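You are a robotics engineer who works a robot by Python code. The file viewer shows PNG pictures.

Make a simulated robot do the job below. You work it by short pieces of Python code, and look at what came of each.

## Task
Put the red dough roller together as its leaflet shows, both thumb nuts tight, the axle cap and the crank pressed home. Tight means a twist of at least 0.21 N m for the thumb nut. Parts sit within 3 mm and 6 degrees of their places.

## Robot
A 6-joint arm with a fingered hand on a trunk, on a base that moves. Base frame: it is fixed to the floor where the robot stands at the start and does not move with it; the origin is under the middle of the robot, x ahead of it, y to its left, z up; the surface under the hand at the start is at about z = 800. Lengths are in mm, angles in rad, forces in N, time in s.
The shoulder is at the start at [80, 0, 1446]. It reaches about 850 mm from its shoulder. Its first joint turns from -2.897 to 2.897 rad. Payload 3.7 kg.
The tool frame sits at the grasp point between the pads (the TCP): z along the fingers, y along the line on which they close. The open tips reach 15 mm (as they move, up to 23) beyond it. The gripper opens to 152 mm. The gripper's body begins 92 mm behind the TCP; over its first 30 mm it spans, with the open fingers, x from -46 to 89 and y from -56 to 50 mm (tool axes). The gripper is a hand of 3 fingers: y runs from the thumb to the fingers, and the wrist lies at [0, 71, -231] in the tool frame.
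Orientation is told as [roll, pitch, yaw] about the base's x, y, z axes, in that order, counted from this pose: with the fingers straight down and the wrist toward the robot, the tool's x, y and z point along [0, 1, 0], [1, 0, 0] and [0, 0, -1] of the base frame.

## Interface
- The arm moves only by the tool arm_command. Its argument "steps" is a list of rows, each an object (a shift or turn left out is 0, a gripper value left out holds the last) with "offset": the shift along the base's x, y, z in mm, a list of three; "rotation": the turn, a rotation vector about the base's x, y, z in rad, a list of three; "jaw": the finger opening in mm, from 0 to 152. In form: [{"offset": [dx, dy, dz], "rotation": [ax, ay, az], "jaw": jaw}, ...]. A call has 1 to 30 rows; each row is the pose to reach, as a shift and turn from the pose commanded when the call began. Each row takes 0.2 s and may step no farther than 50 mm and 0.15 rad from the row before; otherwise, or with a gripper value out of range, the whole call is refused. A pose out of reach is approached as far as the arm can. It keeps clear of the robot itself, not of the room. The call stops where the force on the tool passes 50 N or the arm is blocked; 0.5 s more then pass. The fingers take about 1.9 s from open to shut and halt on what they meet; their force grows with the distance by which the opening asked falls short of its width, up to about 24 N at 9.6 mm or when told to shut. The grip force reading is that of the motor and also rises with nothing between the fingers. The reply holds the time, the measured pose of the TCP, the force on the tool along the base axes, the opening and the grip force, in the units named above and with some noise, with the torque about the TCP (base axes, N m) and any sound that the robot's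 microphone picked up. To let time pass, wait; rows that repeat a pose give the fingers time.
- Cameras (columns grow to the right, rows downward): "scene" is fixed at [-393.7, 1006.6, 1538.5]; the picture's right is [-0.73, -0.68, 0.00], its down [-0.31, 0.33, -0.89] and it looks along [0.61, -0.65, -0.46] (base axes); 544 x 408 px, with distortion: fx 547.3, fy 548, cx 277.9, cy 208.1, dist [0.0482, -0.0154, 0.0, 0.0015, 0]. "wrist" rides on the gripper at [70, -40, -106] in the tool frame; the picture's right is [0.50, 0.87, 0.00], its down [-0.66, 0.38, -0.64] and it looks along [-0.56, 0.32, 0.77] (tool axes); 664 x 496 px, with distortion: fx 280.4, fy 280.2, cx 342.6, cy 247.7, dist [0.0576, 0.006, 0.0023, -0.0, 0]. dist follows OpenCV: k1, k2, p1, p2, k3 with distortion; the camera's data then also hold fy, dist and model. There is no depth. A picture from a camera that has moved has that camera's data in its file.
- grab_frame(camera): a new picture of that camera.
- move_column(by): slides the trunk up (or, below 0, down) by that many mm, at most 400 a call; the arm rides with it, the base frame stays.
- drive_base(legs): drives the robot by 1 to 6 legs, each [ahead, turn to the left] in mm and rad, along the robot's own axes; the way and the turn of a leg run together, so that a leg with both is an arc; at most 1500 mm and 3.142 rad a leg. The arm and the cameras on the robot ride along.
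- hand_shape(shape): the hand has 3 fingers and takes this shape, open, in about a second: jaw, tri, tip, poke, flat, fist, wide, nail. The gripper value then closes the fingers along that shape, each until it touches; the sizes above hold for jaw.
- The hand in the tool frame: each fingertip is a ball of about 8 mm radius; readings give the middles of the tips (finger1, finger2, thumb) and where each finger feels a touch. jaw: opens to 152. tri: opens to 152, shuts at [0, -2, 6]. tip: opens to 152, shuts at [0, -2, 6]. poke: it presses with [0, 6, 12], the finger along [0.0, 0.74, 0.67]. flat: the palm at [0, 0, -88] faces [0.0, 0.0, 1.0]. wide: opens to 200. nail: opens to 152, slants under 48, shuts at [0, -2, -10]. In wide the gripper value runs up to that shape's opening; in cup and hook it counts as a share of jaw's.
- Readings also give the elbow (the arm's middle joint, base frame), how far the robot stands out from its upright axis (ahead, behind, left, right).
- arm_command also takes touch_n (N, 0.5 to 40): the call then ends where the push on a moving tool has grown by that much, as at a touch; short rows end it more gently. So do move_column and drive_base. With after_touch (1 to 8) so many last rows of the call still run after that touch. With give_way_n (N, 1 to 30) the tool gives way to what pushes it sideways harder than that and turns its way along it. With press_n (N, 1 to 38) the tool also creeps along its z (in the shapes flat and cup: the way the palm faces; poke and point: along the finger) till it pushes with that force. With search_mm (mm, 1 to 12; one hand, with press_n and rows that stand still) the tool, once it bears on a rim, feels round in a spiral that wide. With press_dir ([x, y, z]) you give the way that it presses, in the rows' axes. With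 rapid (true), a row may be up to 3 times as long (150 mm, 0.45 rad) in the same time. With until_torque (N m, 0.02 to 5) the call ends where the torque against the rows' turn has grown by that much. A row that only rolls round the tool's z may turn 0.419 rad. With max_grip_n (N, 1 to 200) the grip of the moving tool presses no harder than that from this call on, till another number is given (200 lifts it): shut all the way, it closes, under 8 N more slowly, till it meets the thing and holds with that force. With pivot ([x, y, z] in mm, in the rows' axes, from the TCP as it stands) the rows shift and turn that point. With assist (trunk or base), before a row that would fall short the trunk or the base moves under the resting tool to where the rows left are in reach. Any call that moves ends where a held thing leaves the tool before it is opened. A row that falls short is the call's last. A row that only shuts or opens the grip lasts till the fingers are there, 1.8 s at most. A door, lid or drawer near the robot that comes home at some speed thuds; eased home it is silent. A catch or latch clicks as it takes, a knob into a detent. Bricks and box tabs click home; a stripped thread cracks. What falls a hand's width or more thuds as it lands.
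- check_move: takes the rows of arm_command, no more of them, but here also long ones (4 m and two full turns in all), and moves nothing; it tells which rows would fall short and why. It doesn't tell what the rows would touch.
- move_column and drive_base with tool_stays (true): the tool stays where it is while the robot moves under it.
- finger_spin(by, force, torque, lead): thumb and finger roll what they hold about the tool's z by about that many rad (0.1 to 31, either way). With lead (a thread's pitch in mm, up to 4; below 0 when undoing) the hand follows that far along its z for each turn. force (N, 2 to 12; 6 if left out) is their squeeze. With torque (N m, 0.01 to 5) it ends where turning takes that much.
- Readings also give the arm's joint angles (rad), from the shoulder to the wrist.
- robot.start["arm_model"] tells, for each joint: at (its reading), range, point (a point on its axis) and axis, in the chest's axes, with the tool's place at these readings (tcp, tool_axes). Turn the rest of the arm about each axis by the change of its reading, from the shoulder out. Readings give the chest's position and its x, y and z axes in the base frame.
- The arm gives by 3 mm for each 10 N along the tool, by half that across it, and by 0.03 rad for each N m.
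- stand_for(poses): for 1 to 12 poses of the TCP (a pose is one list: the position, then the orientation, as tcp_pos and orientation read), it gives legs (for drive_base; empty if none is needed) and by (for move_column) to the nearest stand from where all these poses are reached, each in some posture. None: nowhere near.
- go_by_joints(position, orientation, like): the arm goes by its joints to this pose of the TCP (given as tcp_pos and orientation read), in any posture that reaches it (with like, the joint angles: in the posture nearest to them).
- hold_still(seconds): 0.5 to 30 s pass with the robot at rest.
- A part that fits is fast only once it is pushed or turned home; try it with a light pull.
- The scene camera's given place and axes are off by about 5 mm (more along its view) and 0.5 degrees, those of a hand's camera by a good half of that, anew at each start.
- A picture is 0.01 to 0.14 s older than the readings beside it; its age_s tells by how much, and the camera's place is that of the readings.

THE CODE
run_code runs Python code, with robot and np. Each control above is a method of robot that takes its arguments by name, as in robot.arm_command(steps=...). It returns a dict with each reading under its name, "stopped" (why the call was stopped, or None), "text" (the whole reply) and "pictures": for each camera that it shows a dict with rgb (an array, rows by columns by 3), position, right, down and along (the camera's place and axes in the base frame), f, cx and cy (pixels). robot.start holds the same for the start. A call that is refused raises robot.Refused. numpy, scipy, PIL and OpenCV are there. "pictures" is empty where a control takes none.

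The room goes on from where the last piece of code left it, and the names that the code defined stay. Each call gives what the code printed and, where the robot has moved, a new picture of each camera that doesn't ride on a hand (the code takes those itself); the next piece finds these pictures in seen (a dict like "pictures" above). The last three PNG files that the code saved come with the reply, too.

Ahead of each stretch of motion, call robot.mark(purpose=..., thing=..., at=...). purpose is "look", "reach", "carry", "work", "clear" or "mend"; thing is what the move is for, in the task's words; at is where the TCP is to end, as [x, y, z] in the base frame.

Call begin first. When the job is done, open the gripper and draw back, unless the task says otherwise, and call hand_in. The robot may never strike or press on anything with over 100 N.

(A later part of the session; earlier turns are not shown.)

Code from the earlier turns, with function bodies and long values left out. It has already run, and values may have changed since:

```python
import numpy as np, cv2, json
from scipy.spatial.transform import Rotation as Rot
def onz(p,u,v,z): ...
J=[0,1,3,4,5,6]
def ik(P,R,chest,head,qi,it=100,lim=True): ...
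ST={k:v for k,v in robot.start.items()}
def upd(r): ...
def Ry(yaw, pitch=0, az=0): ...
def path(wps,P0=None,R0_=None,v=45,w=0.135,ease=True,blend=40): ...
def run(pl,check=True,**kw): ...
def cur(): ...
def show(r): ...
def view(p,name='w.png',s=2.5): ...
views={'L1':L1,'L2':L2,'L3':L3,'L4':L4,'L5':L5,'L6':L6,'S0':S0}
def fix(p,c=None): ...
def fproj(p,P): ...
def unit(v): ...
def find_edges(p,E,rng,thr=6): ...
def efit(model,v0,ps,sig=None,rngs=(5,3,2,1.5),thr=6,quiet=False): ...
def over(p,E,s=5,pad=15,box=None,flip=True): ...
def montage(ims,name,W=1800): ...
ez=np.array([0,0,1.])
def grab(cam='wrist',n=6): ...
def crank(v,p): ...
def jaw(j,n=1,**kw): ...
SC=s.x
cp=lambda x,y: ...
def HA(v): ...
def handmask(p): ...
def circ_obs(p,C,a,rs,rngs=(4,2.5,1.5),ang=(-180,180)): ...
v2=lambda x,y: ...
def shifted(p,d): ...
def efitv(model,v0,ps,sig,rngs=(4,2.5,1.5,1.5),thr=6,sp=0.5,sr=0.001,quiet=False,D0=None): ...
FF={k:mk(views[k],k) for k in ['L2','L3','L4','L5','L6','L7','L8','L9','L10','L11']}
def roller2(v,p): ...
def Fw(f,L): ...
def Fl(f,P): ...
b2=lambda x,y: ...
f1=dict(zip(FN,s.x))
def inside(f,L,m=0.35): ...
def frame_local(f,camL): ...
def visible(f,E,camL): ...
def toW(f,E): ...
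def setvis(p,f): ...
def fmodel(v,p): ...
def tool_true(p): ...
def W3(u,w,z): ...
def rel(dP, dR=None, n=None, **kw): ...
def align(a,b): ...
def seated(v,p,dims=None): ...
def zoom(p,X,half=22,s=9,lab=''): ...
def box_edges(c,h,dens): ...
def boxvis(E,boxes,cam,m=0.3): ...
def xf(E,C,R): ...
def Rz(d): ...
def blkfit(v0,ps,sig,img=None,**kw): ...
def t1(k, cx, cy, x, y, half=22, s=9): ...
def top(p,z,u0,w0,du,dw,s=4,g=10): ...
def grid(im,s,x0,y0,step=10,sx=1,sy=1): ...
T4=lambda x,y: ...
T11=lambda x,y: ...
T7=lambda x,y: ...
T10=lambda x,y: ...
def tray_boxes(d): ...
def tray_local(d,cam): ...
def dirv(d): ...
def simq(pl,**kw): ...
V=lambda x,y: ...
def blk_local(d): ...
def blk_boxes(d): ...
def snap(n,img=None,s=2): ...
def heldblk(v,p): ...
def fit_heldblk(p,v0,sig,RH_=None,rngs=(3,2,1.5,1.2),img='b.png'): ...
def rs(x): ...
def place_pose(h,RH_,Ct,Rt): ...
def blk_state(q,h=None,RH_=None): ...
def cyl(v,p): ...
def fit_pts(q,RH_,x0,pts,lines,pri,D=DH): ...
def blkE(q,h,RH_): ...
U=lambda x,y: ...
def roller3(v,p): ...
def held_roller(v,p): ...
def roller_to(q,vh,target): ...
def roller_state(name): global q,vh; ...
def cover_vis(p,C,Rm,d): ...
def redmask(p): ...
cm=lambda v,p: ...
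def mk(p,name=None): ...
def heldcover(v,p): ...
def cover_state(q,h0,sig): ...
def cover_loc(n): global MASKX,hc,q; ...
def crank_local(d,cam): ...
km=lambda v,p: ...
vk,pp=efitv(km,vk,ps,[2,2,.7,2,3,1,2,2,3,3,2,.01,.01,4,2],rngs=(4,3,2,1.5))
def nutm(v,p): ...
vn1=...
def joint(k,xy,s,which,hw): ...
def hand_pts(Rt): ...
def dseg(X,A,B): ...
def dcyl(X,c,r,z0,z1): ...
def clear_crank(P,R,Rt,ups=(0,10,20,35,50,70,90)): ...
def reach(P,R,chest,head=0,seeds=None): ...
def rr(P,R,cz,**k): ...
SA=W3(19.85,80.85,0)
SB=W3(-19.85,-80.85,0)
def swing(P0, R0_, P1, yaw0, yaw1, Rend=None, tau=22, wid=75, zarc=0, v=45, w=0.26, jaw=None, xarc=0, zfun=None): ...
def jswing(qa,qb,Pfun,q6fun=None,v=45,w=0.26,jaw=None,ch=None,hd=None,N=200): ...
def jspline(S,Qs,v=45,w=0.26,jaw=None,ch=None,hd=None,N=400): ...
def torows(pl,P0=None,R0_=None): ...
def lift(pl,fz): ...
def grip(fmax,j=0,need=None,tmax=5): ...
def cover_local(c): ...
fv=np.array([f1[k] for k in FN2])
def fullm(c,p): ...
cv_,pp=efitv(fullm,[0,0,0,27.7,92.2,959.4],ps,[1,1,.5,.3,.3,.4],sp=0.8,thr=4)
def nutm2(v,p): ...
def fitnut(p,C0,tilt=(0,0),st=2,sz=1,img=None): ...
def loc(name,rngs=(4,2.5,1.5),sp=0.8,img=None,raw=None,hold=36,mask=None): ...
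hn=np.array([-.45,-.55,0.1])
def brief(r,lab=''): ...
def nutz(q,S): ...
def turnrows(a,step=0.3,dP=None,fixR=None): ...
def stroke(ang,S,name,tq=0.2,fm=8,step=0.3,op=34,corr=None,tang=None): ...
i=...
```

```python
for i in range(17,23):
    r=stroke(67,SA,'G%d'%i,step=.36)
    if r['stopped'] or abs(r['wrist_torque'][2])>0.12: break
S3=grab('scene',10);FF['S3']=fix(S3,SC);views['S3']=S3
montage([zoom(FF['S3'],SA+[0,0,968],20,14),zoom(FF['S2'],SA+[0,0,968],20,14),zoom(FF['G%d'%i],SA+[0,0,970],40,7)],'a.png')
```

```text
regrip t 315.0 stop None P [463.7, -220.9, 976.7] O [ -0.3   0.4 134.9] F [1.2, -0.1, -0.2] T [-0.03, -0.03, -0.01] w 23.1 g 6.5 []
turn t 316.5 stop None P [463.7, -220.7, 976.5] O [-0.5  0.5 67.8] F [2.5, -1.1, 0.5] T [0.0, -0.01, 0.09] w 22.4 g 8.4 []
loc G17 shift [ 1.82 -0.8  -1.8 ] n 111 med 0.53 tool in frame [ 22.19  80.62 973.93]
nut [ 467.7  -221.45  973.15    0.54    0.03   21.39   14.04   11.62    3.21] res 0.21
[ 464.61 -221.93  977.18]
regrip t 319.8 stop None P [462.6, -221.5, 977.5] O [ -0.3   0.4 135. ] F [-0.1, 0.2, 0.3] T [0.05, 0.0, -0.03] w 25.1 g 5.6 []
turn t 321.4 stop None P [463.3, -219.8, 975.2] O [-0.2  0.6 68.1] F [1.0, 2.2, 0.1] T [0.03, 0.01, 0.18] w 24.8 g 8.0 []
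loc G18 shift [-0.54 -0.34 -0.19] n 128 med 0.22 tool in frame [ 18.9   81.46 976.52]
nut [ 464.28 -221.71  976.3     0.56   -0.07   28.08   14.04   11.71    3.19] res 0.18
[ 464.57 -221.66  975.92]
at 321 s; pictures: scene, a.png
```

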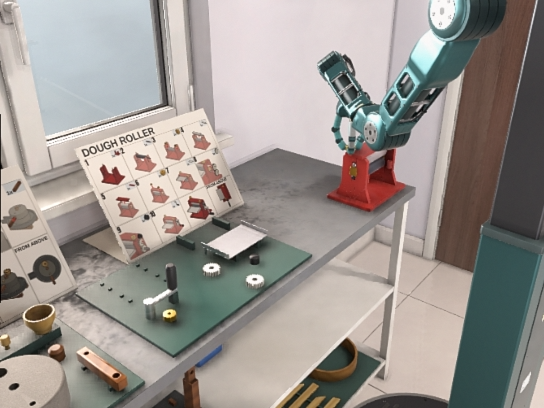

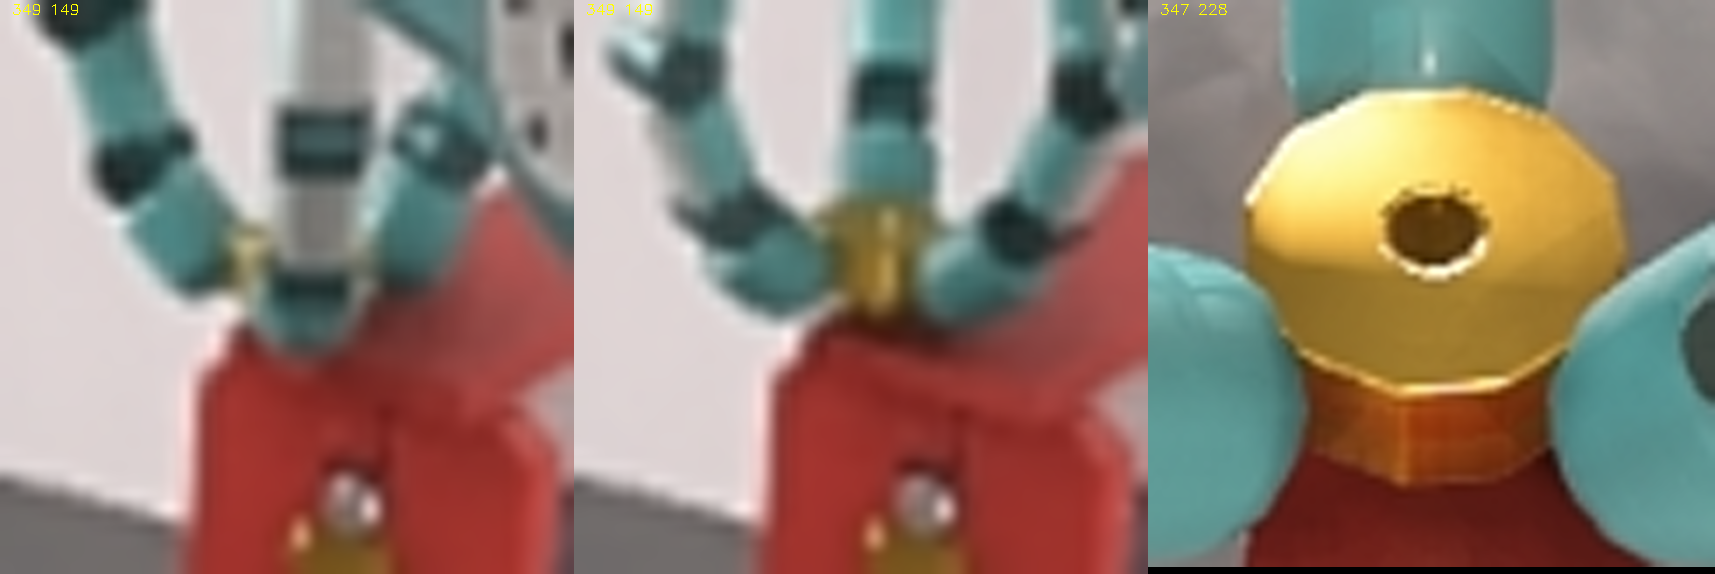

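```python
def tighten(back_deg,S,name,corr=None,tq=0.3,z=975.8):
    Pt,Rt=corr['tool'];dP=(S+[0,0,z]-(Pt+Rt@hn))*.7
    back=[{'jaw':34}]+turnrows(np.radians(back_deg),0.14,dP);back.append(dict(back[-1],jaw=0));back.append(back[-1])
    r=robot.arm_command(steps=back,max_grip_n=20);brief(r,'regrip')
    q=loc(name+'a');print(nutz(q,S))
    n=int(np.radians(back_deg)/0.05)
    r=robot.arm_command(steps=[{'rotation':[0,0,-0.05*(i+1)]} for i in range(n)],until_torque=tq);brief(r,'turn');print(r['text'].split('chest axes')[1])
    q=loc(name);print(nutz(q,S))
    return r
r=tighten(50,SA,'G19',FF['G18'])
```

```text
regrip t 325.6 stop None P [462.6, -222.2, 975.9] O [ -0.1   0.5 118. ] F [-0.7, -0.1, -0.3] T [0.0, -0.02, 0.02] w 25.2 g 14.2 ['mean force: [-0.96, -0.1, 0.11]']
loc G19a shift [-0.07 -0.71  0.39] n 72 med 0.21 tool in frame [ 18.64  81.52 975.46]
nut [ 465.06 -220.72  974.25    0.46    1.81   -0.43   14.04   11.64    3.18] res 0.22
[ 464.47 -221.66  975.7 ]
turn t 330.7 stop None P [463.0, -221.8, 975.5] O [-0.5  0.4 70.1] F [1.2, 1.7, -0.7] T [0.01, 0.0, 0.29] w 24.1 g 19.8 []
: [[1.0, 0.0002, -0.0005], [-0.0002, 1.0, -0.0002], [0.0005, 0.0002, 1.0]]
loc G19 shift [-1.2  -1.94  0.94] n 120 med 0.21 tool in frame [ 19.19  80.67 976.38]
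nut [ 464.76 -221.65  975.61    1.02   -0.24   29.     14.04   11.64    3.2 ] res 0.17
[ 464.57 -221.69  975.86]
at 331 s; pictures: scene
```

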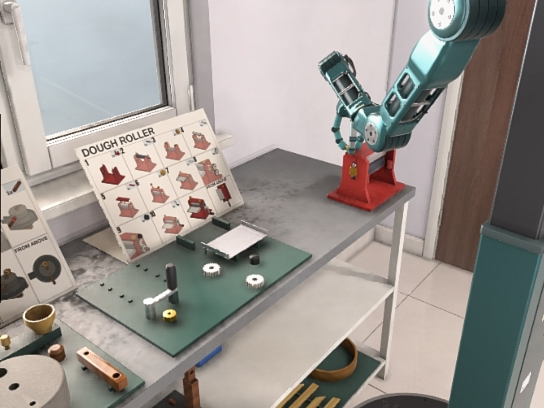

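```python
print(ST['fingertips'],ST['touch'])
r=robot.grab_frame(camera='wrist');print(r['text'][:600])
montage([zoom(FF[k],SA+[0,0,972],55,5,k) for k in ['G18','G19a','G19']],'a.png')
```

```text
[[15.9, 9.6, 5.1], [-17.6, 10.0, 5.1], [0.1, -19.1, 4.8]] [[10.7, 6.8, 5.5], [-12.0, 6.9, 4.8], [-0.1, -14.0, 5.1]]
taken
at 331 s; pictures: a.png
```

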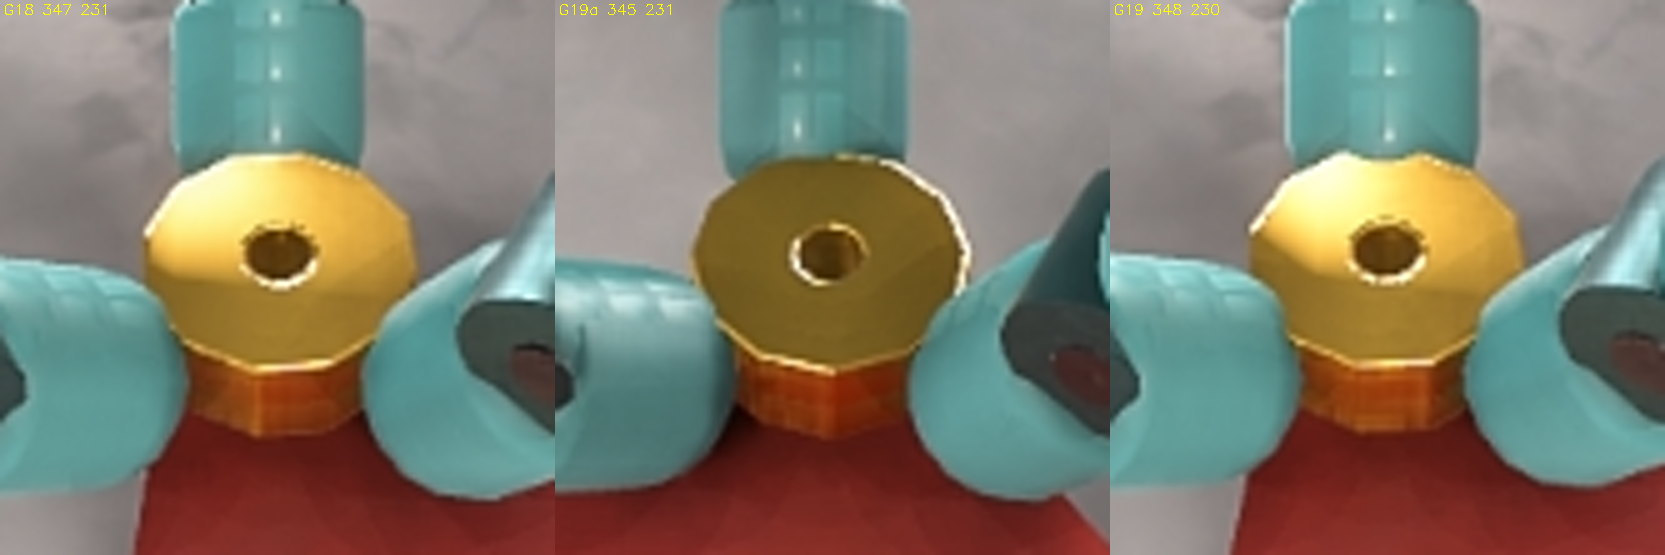

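```python
r=robot.arm_command(steps=[{'jaw':0},{'rotation':[0,0,-0.025]},{'rotation':[0,0,-0.05]},{'rotation':[0,0,-0.07]}],max_grip_n=200,until_torque=0.12);brief(r,'snug');print(r['text'].split('chest axes')[1])
q=loc('G20');print(nutz(q,SA))
```

```text
snug t 332.0 stop None P [463.0, -221.6, 975.4] O [-0.3  0.4 65.7] F [1.5, -0.6, -0.3] T [0.01, 0.01, 0.31] w 24.2 g 23.9 []
: [[1.0, -0.0001, -0.0005], [0.0001, 1.0, 0.0003], [0.0005, -0.0003, 1.0]]
loc G20 shift [ 1.78 -1.32 -1.38] n 116 med 0.51 tool in frame [ 22.34  80.63 973.75]
nut [ 467.63 -221.68  973.42    0.8     0.11   -4.61   14.04   11.6     3.2 ] res 0.17
[ 464.61 -222.03  977.36]
at 332 s; pictures: scene
```

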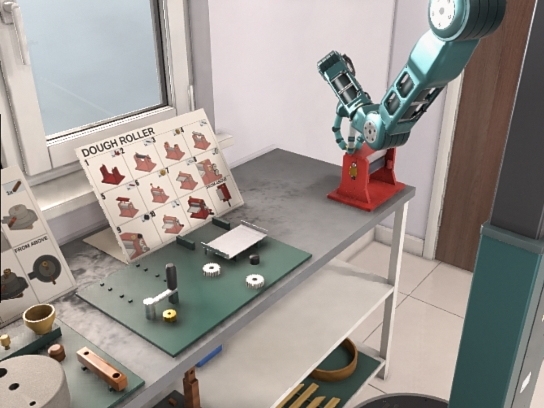

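```python
_loc1=loc
def loc(name,rngs=(4,2.5,1.5),sp=0.8,img=None,raw=None,hold=36,mask=None,quiet=False):
    views[name]=raw if raw is not None else grab();p=mk(views[name],name)
    if hold:
        m=np.zeros(p['mask'].shape,np.uint8);cv2.circle(m,tuple(int(x) for x in fproj(p,p['tool'][0]+p['tool'][1][:,2]*5)[0]),hold,1,-1);p['mask']=p['mask']|m
    if mask is not None: p['mask']=p['mask']|mask(p)
    setvis(p,f1);p['E0']=fmodel(fv,p);E=fullm(cv_,p);best=None
    for d0 in ([0,0,0],[1.2,0,0],[-1.2,0,0],[0,1.2,0],[0,-1.2,0],[0,0,1.2],[0,0,-1.2]):
        _,pp=efitv(lambda x,q:E,[0],[p],[1],rngs=rngs if not any(d0) else (2,1.5,1.5),thr=4,sp=sp,sr=0.0012,quiet=True,D0=np.r_[d0,0,0,0]);q=pp[0]
        uv,n,ok=find_edges(q,E,1.5,4);d=np.abs(((uv-fproj(q,E[:,:3]))*n).sum(1));c=np.mean(np.where(ok,np.minimum(d,.7),.7))
        if best is None or c<best[0]: best=(c,q,ok,d[ok])
    c,q,ok,d=best;q['tool']=tool_true(q)
    if not quiet: print('loc',name,'shift',q['position']-p['position'],'n',ok.sum(),'med %.2f'%np.median(d),'tool in frame',Fl(f1,q['tool'][0])[0])
    FF[name]=q;q['E']=E
    if img: montage([over(q,E,s=3)],img)
    return q
q=loc('G20',raw=views['G20']);print(nutz(q,SA))
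N2=np.array([390.0,489.5,821.])
for yaw in (234,236,238,240):
  for t,az in((7,0),(9,0),(9,25),(9,-25),(11,0)):
    R=Ry(yaw,t,az);print(yaw,t,az,'%.1f'%clear_crank(N2-6*R[:,2],R,25.5),rr(N2-6*R[:,2],R,1396.5))
```

```text
loc G20 shift [-1.8  -1.6   0.67] n 133 med 0.22 tool in frame [ 19.24  81.01 976.19]
nut [ 464.69 -221.49  975.62    0.67   -0.23   25.53   14.04   11.62    3.2 ] res 0.16
[ 464.55 -221.51  975.8 ]
234 7 0 1.8 (np.float64(0.19), [-1.06, 0.76, 0.47, -0.34, -0.49, -2.81])
234 9 0 2.8 (np.float64(0.23), [-1.08, 0.73, 0.51, -0.41, -0.5, -2.77])
234 9 25 2.3 (np.float64(0.15), [-1.06, 0.65, 0.66, -0.3, -0.5, -2.86])
234 9 -25 2.8 None
234 11 0 3.8 (np.float64(0.28), [-1.09, 0.71, 0.54, -0.48, -0.5, -2.72])
236 7 0 3.0 (np.float64(0.11), [-1.06, 0.75, 0.48, -0.29, -0.48, -2.89])
236 9 0 4.0 (np.float64(0.15), [-1.07, 0.73, 0.52, -0.35, -0.49, -2.85])
236 9 25 3.5 (np.float64(0.07), [-1.05, 0.65, 0.66, -0.24, -0.49, -2.93])
236 9 -25 4.1 None
236 11 0 4.9 (np.float64(0.21), [-1.09, 0.71, 0.55, -0.42, -0.5, -2.8])
238 7 0 3.9 (np.float64(0.03), [-1.05, 0.75, 0.48, -0.23, -0.48, -2.97])
238 9 0 5.2 (np.float64(0.07), [-1.07, 0.72, 0.53, -0.3, -0.49, -2.93])
238 9 25 4.6 None
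238 9 -25 5.0 None
238 11 0 6.0 (np.float64(0.12), [-1.08, 0.7, 0.56, -0.37, -0.49, -2.88])
240 7 0 2.2 None
240 9 0 4.1 None
240 9 25 3.6 None
240 9 -25 3.4 None
240 11 0 6.0 (np.float64(0.04), [-1.08, 0.7, 0.57, -0.31, -0.49, -2.96])
at 332 s; pictures: none, as the robot has not moved
```

```python
R2=Ry(237,9,0);PG=N2-6*R2[:,2]
P0,R0_=cur()
PA=PG-R2[:,2]*42+[-3,0,0]
pl=path([(P0+[0,0,32],Ry(68)),([440,-60,1015],Ry(128,0,0)),([385,330,955],Ry(212,7,0)),([368,470,915],Ry(235,9,0)),(PA,R2)],w=0.25)
pl=[(P0,R0_,36)]+pl
print(len(pl));o=simq(pl)
print([round(float(clear_crank(P,R,26,ups=(0,))),0) for P,R,_ in pl[-8:]])
robot.mark(purpose='reach',thing='second thumb nut',at=PG.round().tolist())
r=run(pl,rapid=True)
snap('H1','w.png',2)
```

```text
21
max err 1.9 qmin [-1.1   0.11  0.89 -0.79 -2.01 -3.  ] qmax [ 0.36  0.62  2.23 -0.23 -0.75 -1.85] elbow zmin [ 144.   36. 1062.]
[99.0, 99.0, 91.0, 54.0, 31.0, 37.0, 23.0, 17.0]
NOT RUN: would fall short: row 2 (row 2: joint 5 at its end (1 is at the shoulder); short by 4.0 mm and 0.0 rad; another posture of the arm reaches the last pose; with assist the robot looks for a place from which the rows are in reach)
fingertips at the last pose, as now bent (base frame): [[386.0, 473.0, 865.0], [360.0, 490.0, 861.0], [389.0, 505.0, 865.0]]
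at 332 s; pictures: scene, w.png
```

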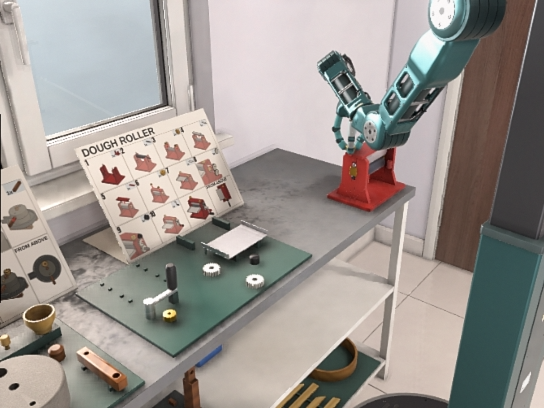

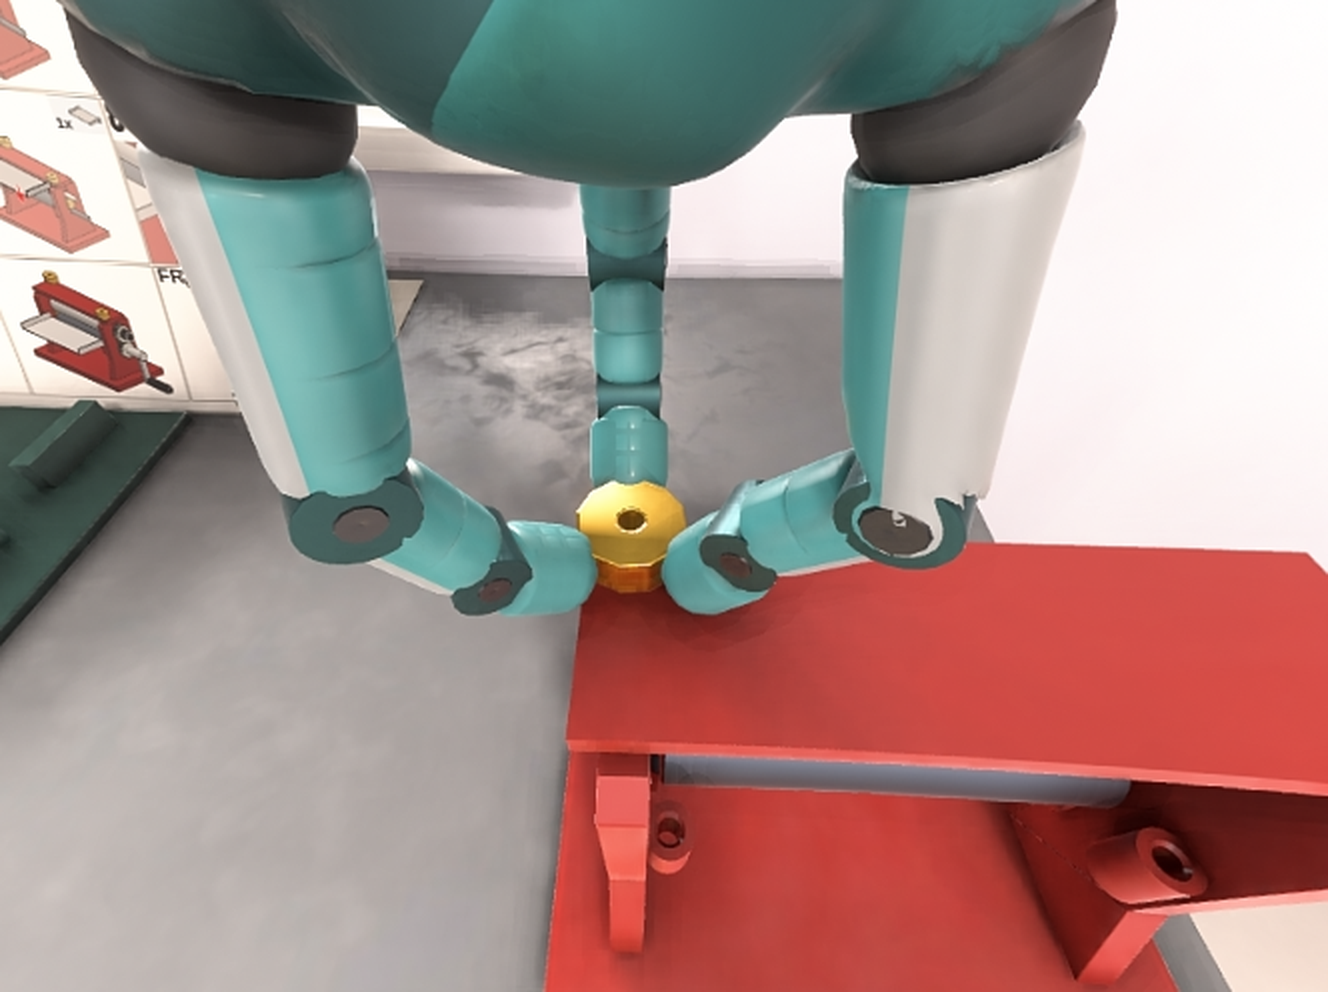

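```python
pl=path([(P0+[0,0,34],Ry(80)),([440,-60,1015],Ry(128,0,0)),([385,330,955],Ry(204,7,0)),([368,470,915],Ry(229,9,0)),(PA,R2)],w=0.25)
o=simq(pl);print([round(x[0][6],2) for x in o])
print([round(float(clear_crank(P,R,26,ups=(0,))),0) for P,R,_ in pl[-8:]])
t=robot.check_move(steps=torows(pl))['text'];print(t)
if t.startswith('every') and max(x[1] for x in o)<.5:
    robot.mark(purpose='clear',thing='first thumb nut',at=(P0+[0,0,34]).round().tolist())
    jaw(35)
    robot.mark(purpose='reach',thing='second thumb nut',at=PG.round().tolist())
    r=run(pl,rapid=True)
    snap('H1','w.png',2)
```

```text
max err 0.0 qmin [-1.11  0.12  0.89 -0.77 -1.95 -2.98] qmax [ 0.35  0.62  2.23 -0.24 -0.75 -2.  ] elbow zmin [ 147.   35. 1063.]
[np.float64(-2.0), np.float64(-2.21), np.float64(-2.34), np.float64(-2.45), np.float64(-2.55), np.float64(-2.57), np.float64(-2.57), np.float64(-2.57), np.float64(-2.57), np.float64(-2.57), np.float64(-2.59), np.float64(-2.61), np.float64(-2.65), np.float64(-2.69), np.float64(-2.73), np.float64(-2.78), np.float64(-2.84), np.float64(-2.93), np.float64(-2.98)]
[99.0, 99.0, 99.0, 60.0, 31.0, 38.0, 25.0, 17.0]
every row is in reach
fingertips at the last pose, as now bent (base frame): [[386.0, 473.0, 865.0], [360.0, 490.0, 861.0], [389.0, 505.0, 865.0]]
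t 333.5 stop None Pcam [ 463.83 -219.73  976.23] Ocam [-0.27  0.43 65.11] P [463.3, -220.7, 976.4] F [0.0, 0.0, 1.2] T [0.0, 0.04, 0.04] w 34.9 g 0.1 q [ 0.36  0.5   1.57 -0.78 -1.98 -1.85] chest [0.6, -0.5, 1397.7]
   > mean force: [0.37, -0.24, -0.59]
tips [[21.8, 13.1, 6.0], [-22.4, 12.7, 5.3], [0.6, -25.1, 5.9]]
t 338.3 stop None Pcam [379.84 489.55 866.98] Ocam [   7.77    4.57 -122.86] P [380.2, 488.7, 866.3] F [-0.1, 0.0, 0.3] T [-0.02, 0.0, -0.02] w 34.8 g 0.1 q [-1.09  0.62  0.89 -0.25 -0.75 -2.98] chest [0.5, -0.2, 1397.7]
at 338 s; pictures: scene, w.png
```

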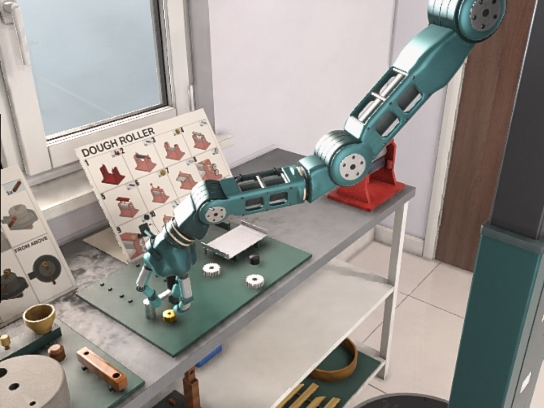

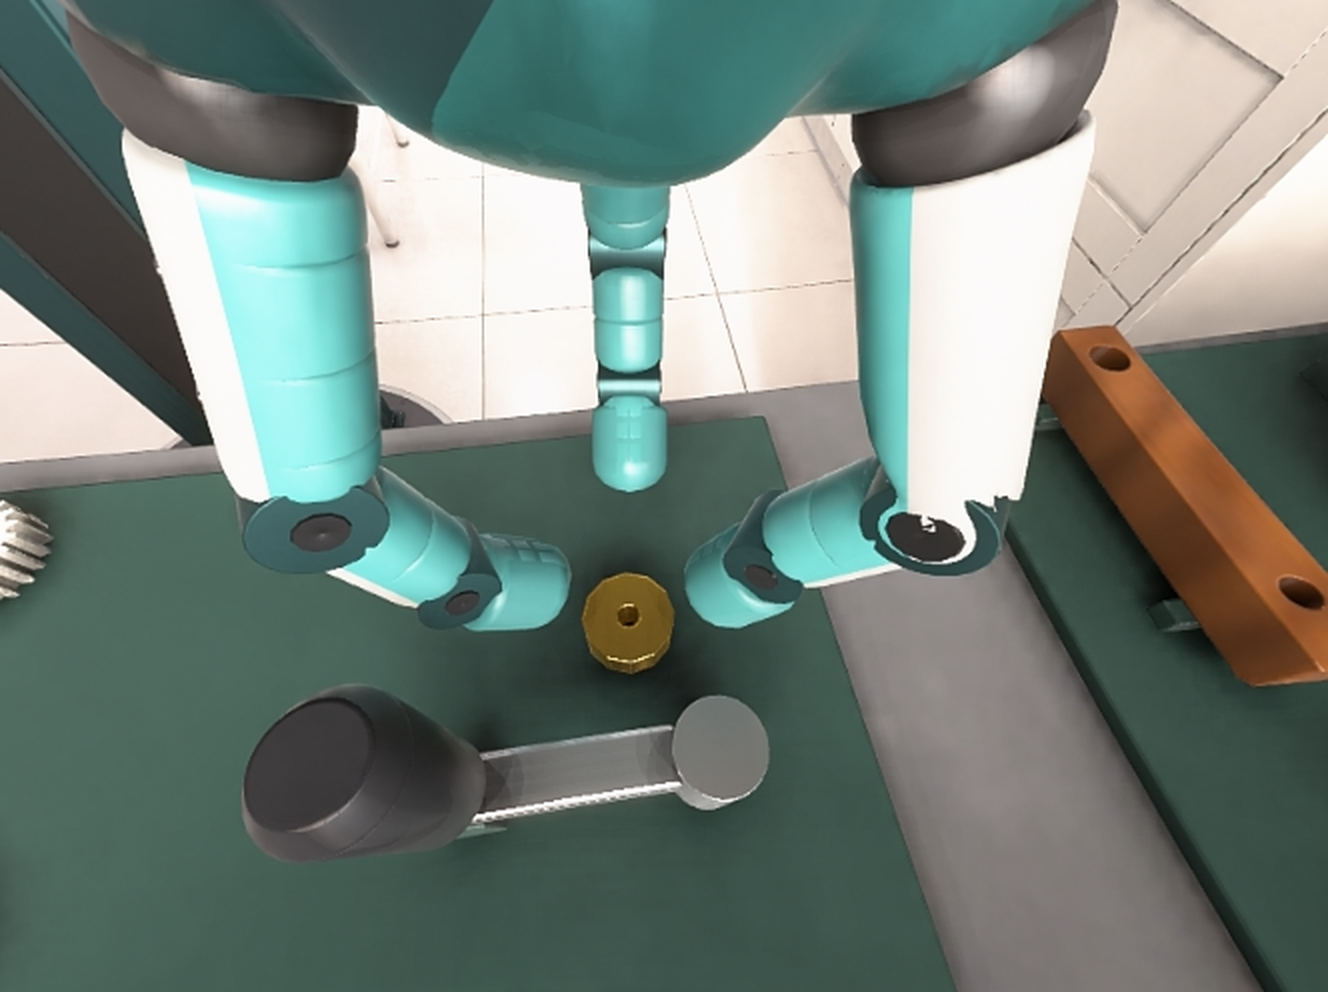

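```python
p=FF['H1']
v=efit(nutm,np.r_[onz(p,*v2(628,614),825.8),vn1[3:]],[p],[3,3,.4,.05,.3,.1])
vk2=efit(km,vk,[p],[2,2,.5,1,.5,.1,.3,.3,1,1,.1,1,1,.5,.3])
montage([over(p,np.vstack([km(vk2,p),nutm(v,p)]),s=4)],'a.png')
HUB=vk2[:2].copy();HDL=vk2[:2]+Rz(vk2[3])[:2,1]*-vk2[4];print(HUB,HDL)
Pt,Rt=p['tool'];PG=np.r_[v[:2],821.3]-6*Rt[:,2]-Rt@(hn*[1,1,0]);print(PG,clear_crank(PG,Rt,25.5))
```

```text
fit [389.65 487.68 825.96  13.79  11.44   3.15] 
  sd [0.13 0.05 0.35 0.04 0.25 0.05] n 44 med px 0.20 inl 0.95
fit [429.03 507.73 808.54   4.37  64.15  10.97  38.72   6.61  32.51  34.51  11.18  44.    88.    93.98   8.16] 
  sd [0.07 0.08 0.39 0.08 0.25 0.05 0.28 0.05 0.84 0.49 0.06 1.   1.   0.39 0.05] n 87 med px 0.26 inl 0.78
[429.03 507.73] [433.92 443.77]
[388.78 487.02 827.24] 4.30249226404792
at 338 s; pictures: a.png
```

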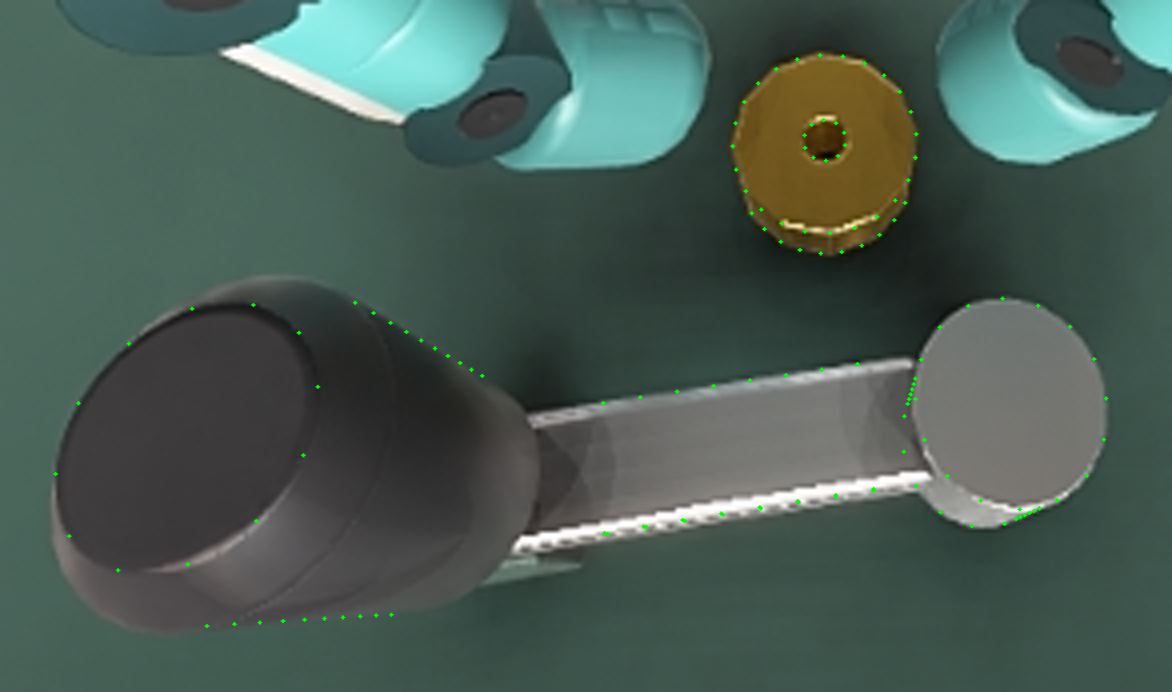

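```python
d=PG-Pt;print(d)
r=rel(d,n=4,touch_n=2.5)
snap('H2','w.png',2)
p=FF['H2'];v=efit(nutm,v,[p],[3,3,.5,.05,.3,.1]);print('nut centre in tool',p['tool'][1].T@(v[:3]-[0,0,4.5]-p['tool'][0]))
```

```text
[  8.94  -2.54 -39.73]
t 340.6 stop None Pcam [390.54 486.6  830.07] Ocam [   7.84    4.63 -122.78] P [389.0, 486.3, 828.8] F [0.0, 0.5, -0.7] T [-0.02, 0.02, -0.01] w 34.8 g 0.1 q [-1.07  0.7   0.58 -0.31 -0.52 -2.91] chest [0.4, -0.3, 1397.7]
fit [390.6  487.66 826.11  13.8   11.7    3.22] 
  sd [0.2  0.05 0.38 0.04 0.21 0.05] n 40 med px 0.23 inl 0.93
nut centre in tool [-1.68 -0.24  8.36]
at 341 s; pictures: scene, w.png
```

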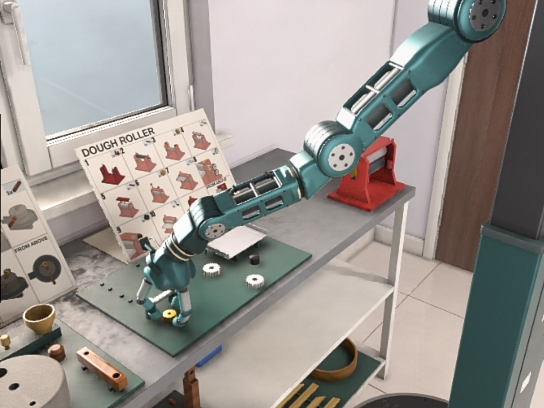

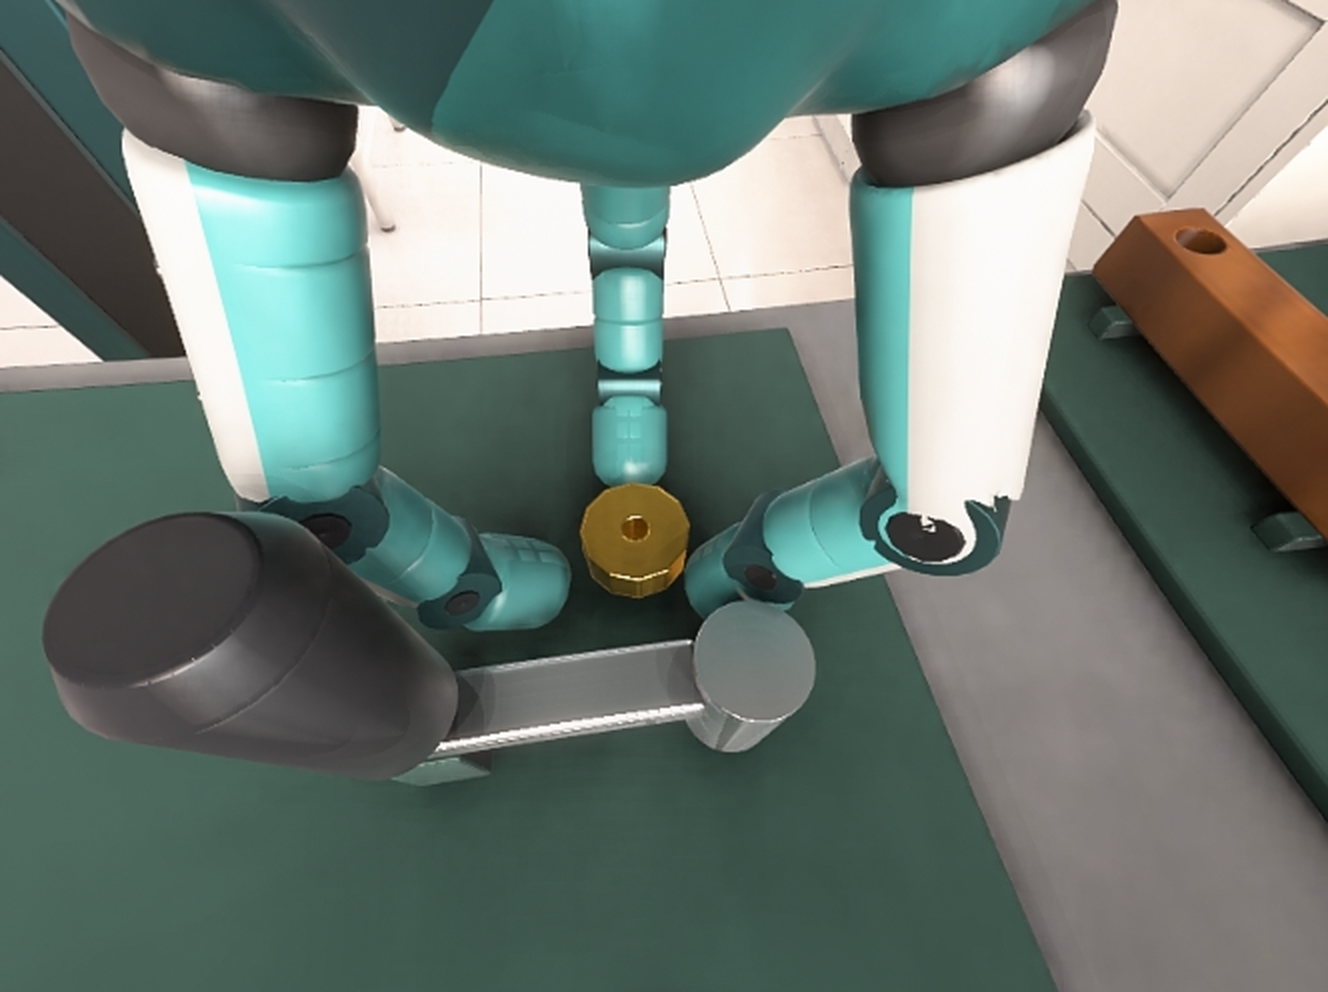

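```python
Rt=p['tool'][1];d=(Rt@np.array([-1.1,0.3,2.5])).tolist()
r=robot.arm_command(steps=[{'offset':d},{'offset':d},{'offset':d,'jaw':0}],max_grip_n=8);show(r)
snap('H3','w.png',2)
p=FF['H3'];x=fitnut(p,v[:3],sz=.3,img='b.png');print('nut top in tool',p['tool'][1].T@(x[:3]-p['tool'][0]))
```

```text
t 342.4 stop None Pcam [388.82 485.81 825.39] Ocam [   7.73    4.62 -122.79] P [388.5, 485.7, 825.5] F [0.4, 1.2, -0.1] T [0.01, 0.02, -0.02] w 28.0 g 7.3 q [-1.07  0.71  0.56 -0.32 -0.51 -2.9 ] chest [0.2, 0.1, 1397.5]
   > mean force: [-0.42, -0.08, 1.23]
   > touch: [[11.6, 4.8, 5.7], [-11.9, 6.3, 5.6], [-1.1, -15.4, 4.2]]
nut [389.27 486.84 826.06  -1.51  -1.21   4.47  14.06  11.7    3.18] res 0.16
nut top in tool [-0.1  -1.16 -0.6 ]
at 342 s; pictures: scene, w.png, b.png
```

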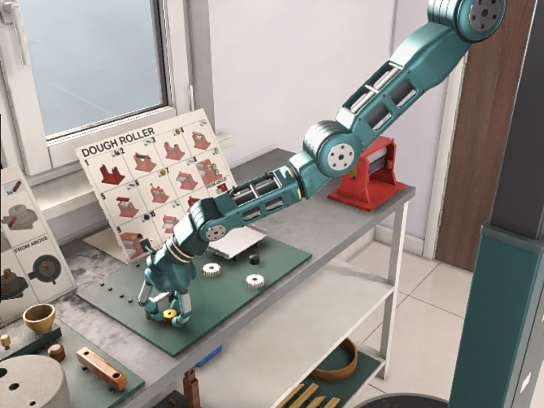

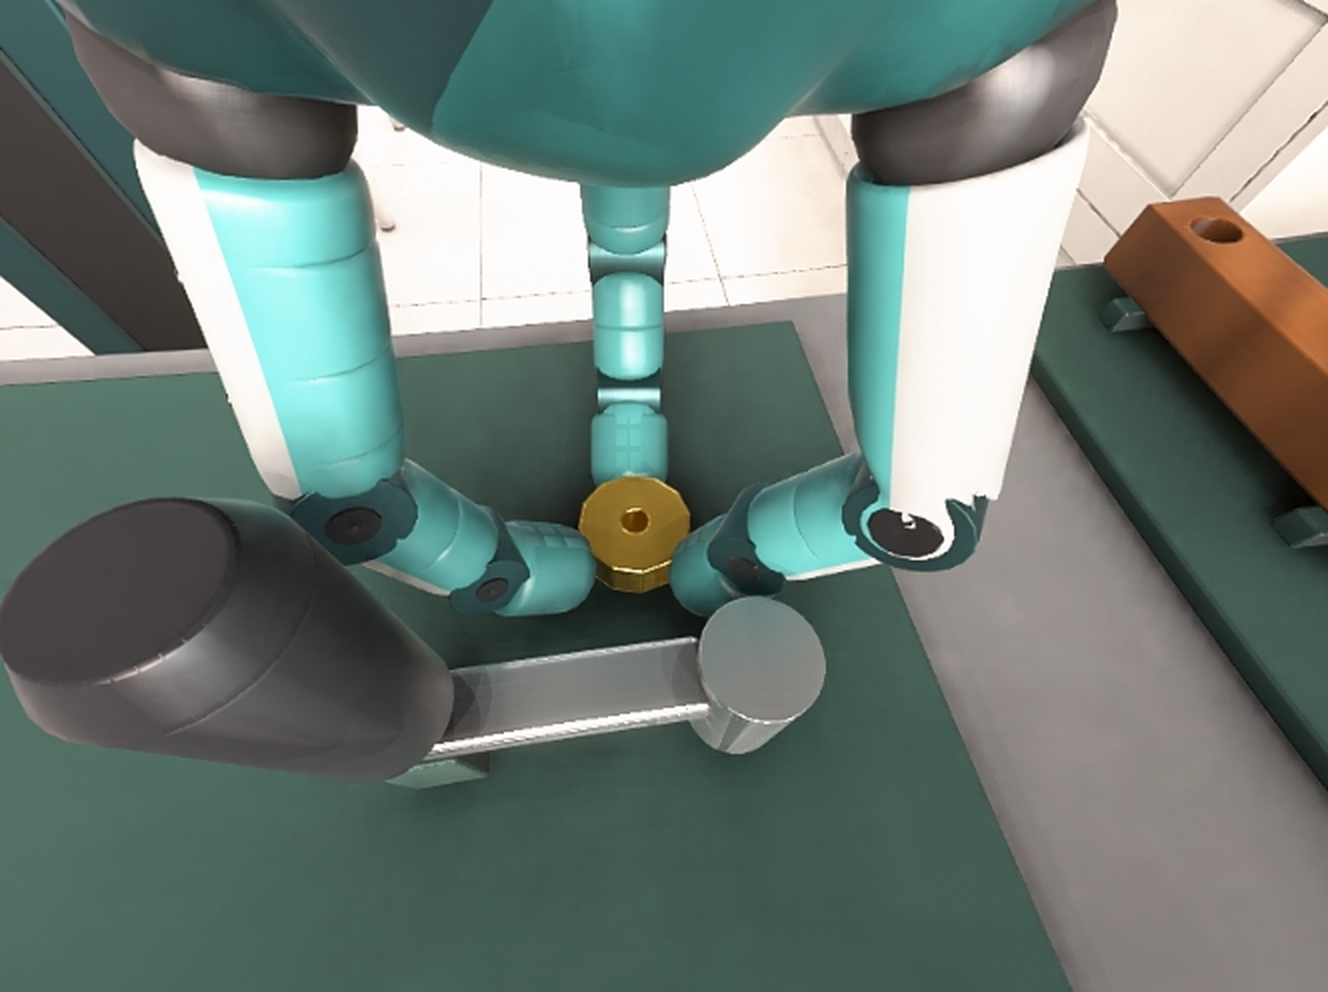

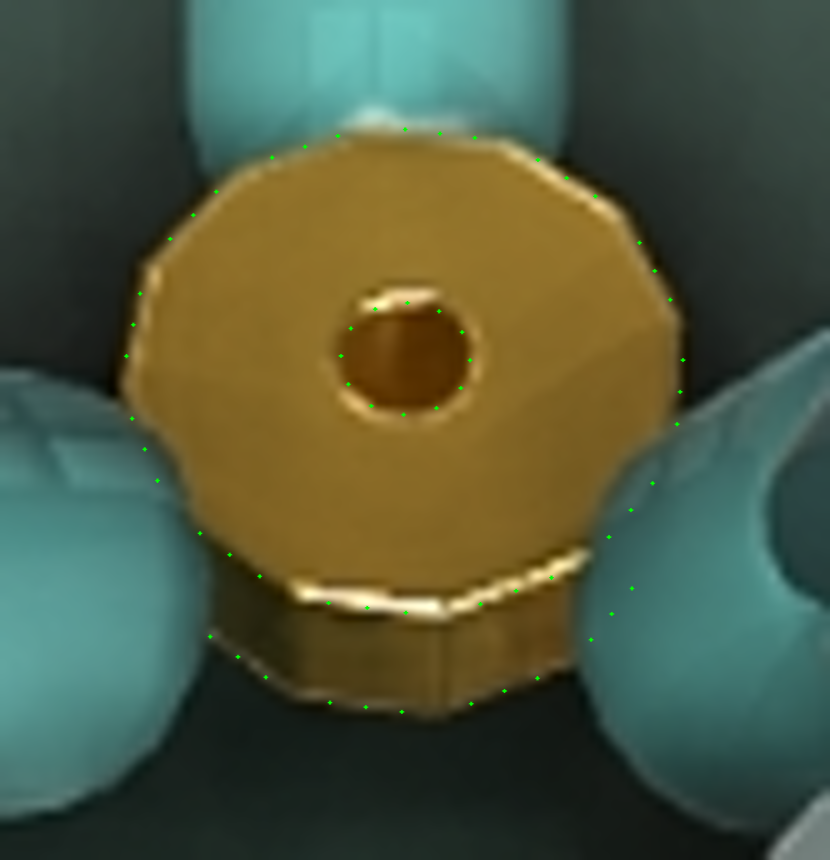

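```python
for cz in (1397,1410,1420,1430,1440,1450,1465):
    q_=reach(SB+[0,0,977],Ry(90),[.5,0,cz])[1];lo=90
    for y in range(90,-120,-2):
        q2,ep,er=ik(SB+[0,0,977],Ry(y),np.array([.5,0,cz]),0,q_)
        if ep>.2 or q2[5]<-1.97 or q2[3]<0.3: break
        q_=q2;lo=y
    print(cz,lo,q_[J].round(2))
for y in (116,119,122): print(y,rr(SB+[0,0,977],Ry(y),1420))
```

```text
1397 20 [ 0.71  0.92  0.75 -0.65 -1.97 -1.22]
1410 4 [ 0.73  1.09  0.31 -0.51 -1.89 -0.84]
1420 8 [ 0.72  1.08  0.31 -0.53 -1.85 -0.89]
1430 12 [ 0.72  1.06  0.32 -0.56 -1.8  -0.94]
1440 16 [ 0.71  1.04  0.32 -0.58 -1.75 -0.98]
1450 20 [ 0.71  1.02  0.31 -0.6  -1.7  -1.02]
1465 28 [ 0.7   0.95  0.41 -0.64 -1.65 -1.15]
116 (np.float64(0.18), [0.78, 0.53, 1.43, -0.22, -1.29, -2.82])
119 (np.float64(0.13), [0.79, 0.52, 1.43, -0.18, -1.28, -2.88])
122 (np.float64(0.07), [0.8, 0.52, 1.44, -0.14, -1.27, -2.93])
at 342 s; pictures: none, as the robot has not moved
```

```python
P0,R0_=cur()
Rq=lambda y:Rz(y-237.2)@R0_
pl=path([(P0+[-8,0,40],Rq(235)),([370,440,925],Rq(222)),([430,-80,1018],Rq(145)),([440,-300,1018],Rq(118)),(SB+[0,0,1008],Rq(112))])
print(len(pl));o=simq(pl);print([round(float(clear_crank(P,R,21,ups=(0,))),0) for P,R,_ in pl[:6]])
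robot.mark(purpose='carry',thing='second thumb nut',at=[436.5,-385.9,980])
if max(x[1] for x in o)<.5:
    r=run(pl)
    q=loc('H4',img='a.png');view(views['H4'],'w.png',2)
    x=fitnut(q,q['tool'][0],sz=.3,st=3,img='b.png');print('nut top in tool',q['tool'][1].T@(x[:3]-q['tool'][0]))
```

```text
23
max err 0.0 qmin [-1.11  0.09  0.77 -0.55 -1.75 -2.92] qmax [ 0.69  0.65  2.27 -0.29 -0.66 -2.7 ] elbow zmin [ 139.   27. 1061.]
[12.0, 26.0, 31.0, 38.0, 68.0, 99.0]
t 347.6 stop None Pcam [ 435.18 -385.43 1006.62] Ocam [  7.51   4.95 112.33] P [435.4, -385.4, 1006.5] F [0.0, -0.1, -0.2] T [0.0, 0.0, -0.01] w 26.2 g 8.1 q [ 0.7   0.56  1.55 -0.44 -1.43 -2.79] chest [0.2, -0.1, 1397.5]
   > touch: [[10.5, 5.0, 4.5], [-12.2, 7.3, 6.2], [-1.3, -15.3, 4.9]]
loc H4 shift [-0.69 -0.43 -0.21] n 112 med 0.18 tool in frame [ -21.96  -80.69 1006.4 ]
nut [ 434.92 -386.81 1006.5    -4.55    0.86    2.7    14.06   11.65    3.18] res 0.22
nut top in tool [-0.08 -1.08 -0.02]
at 348 s; pictures: scene, a.png, w.png, b.png
```

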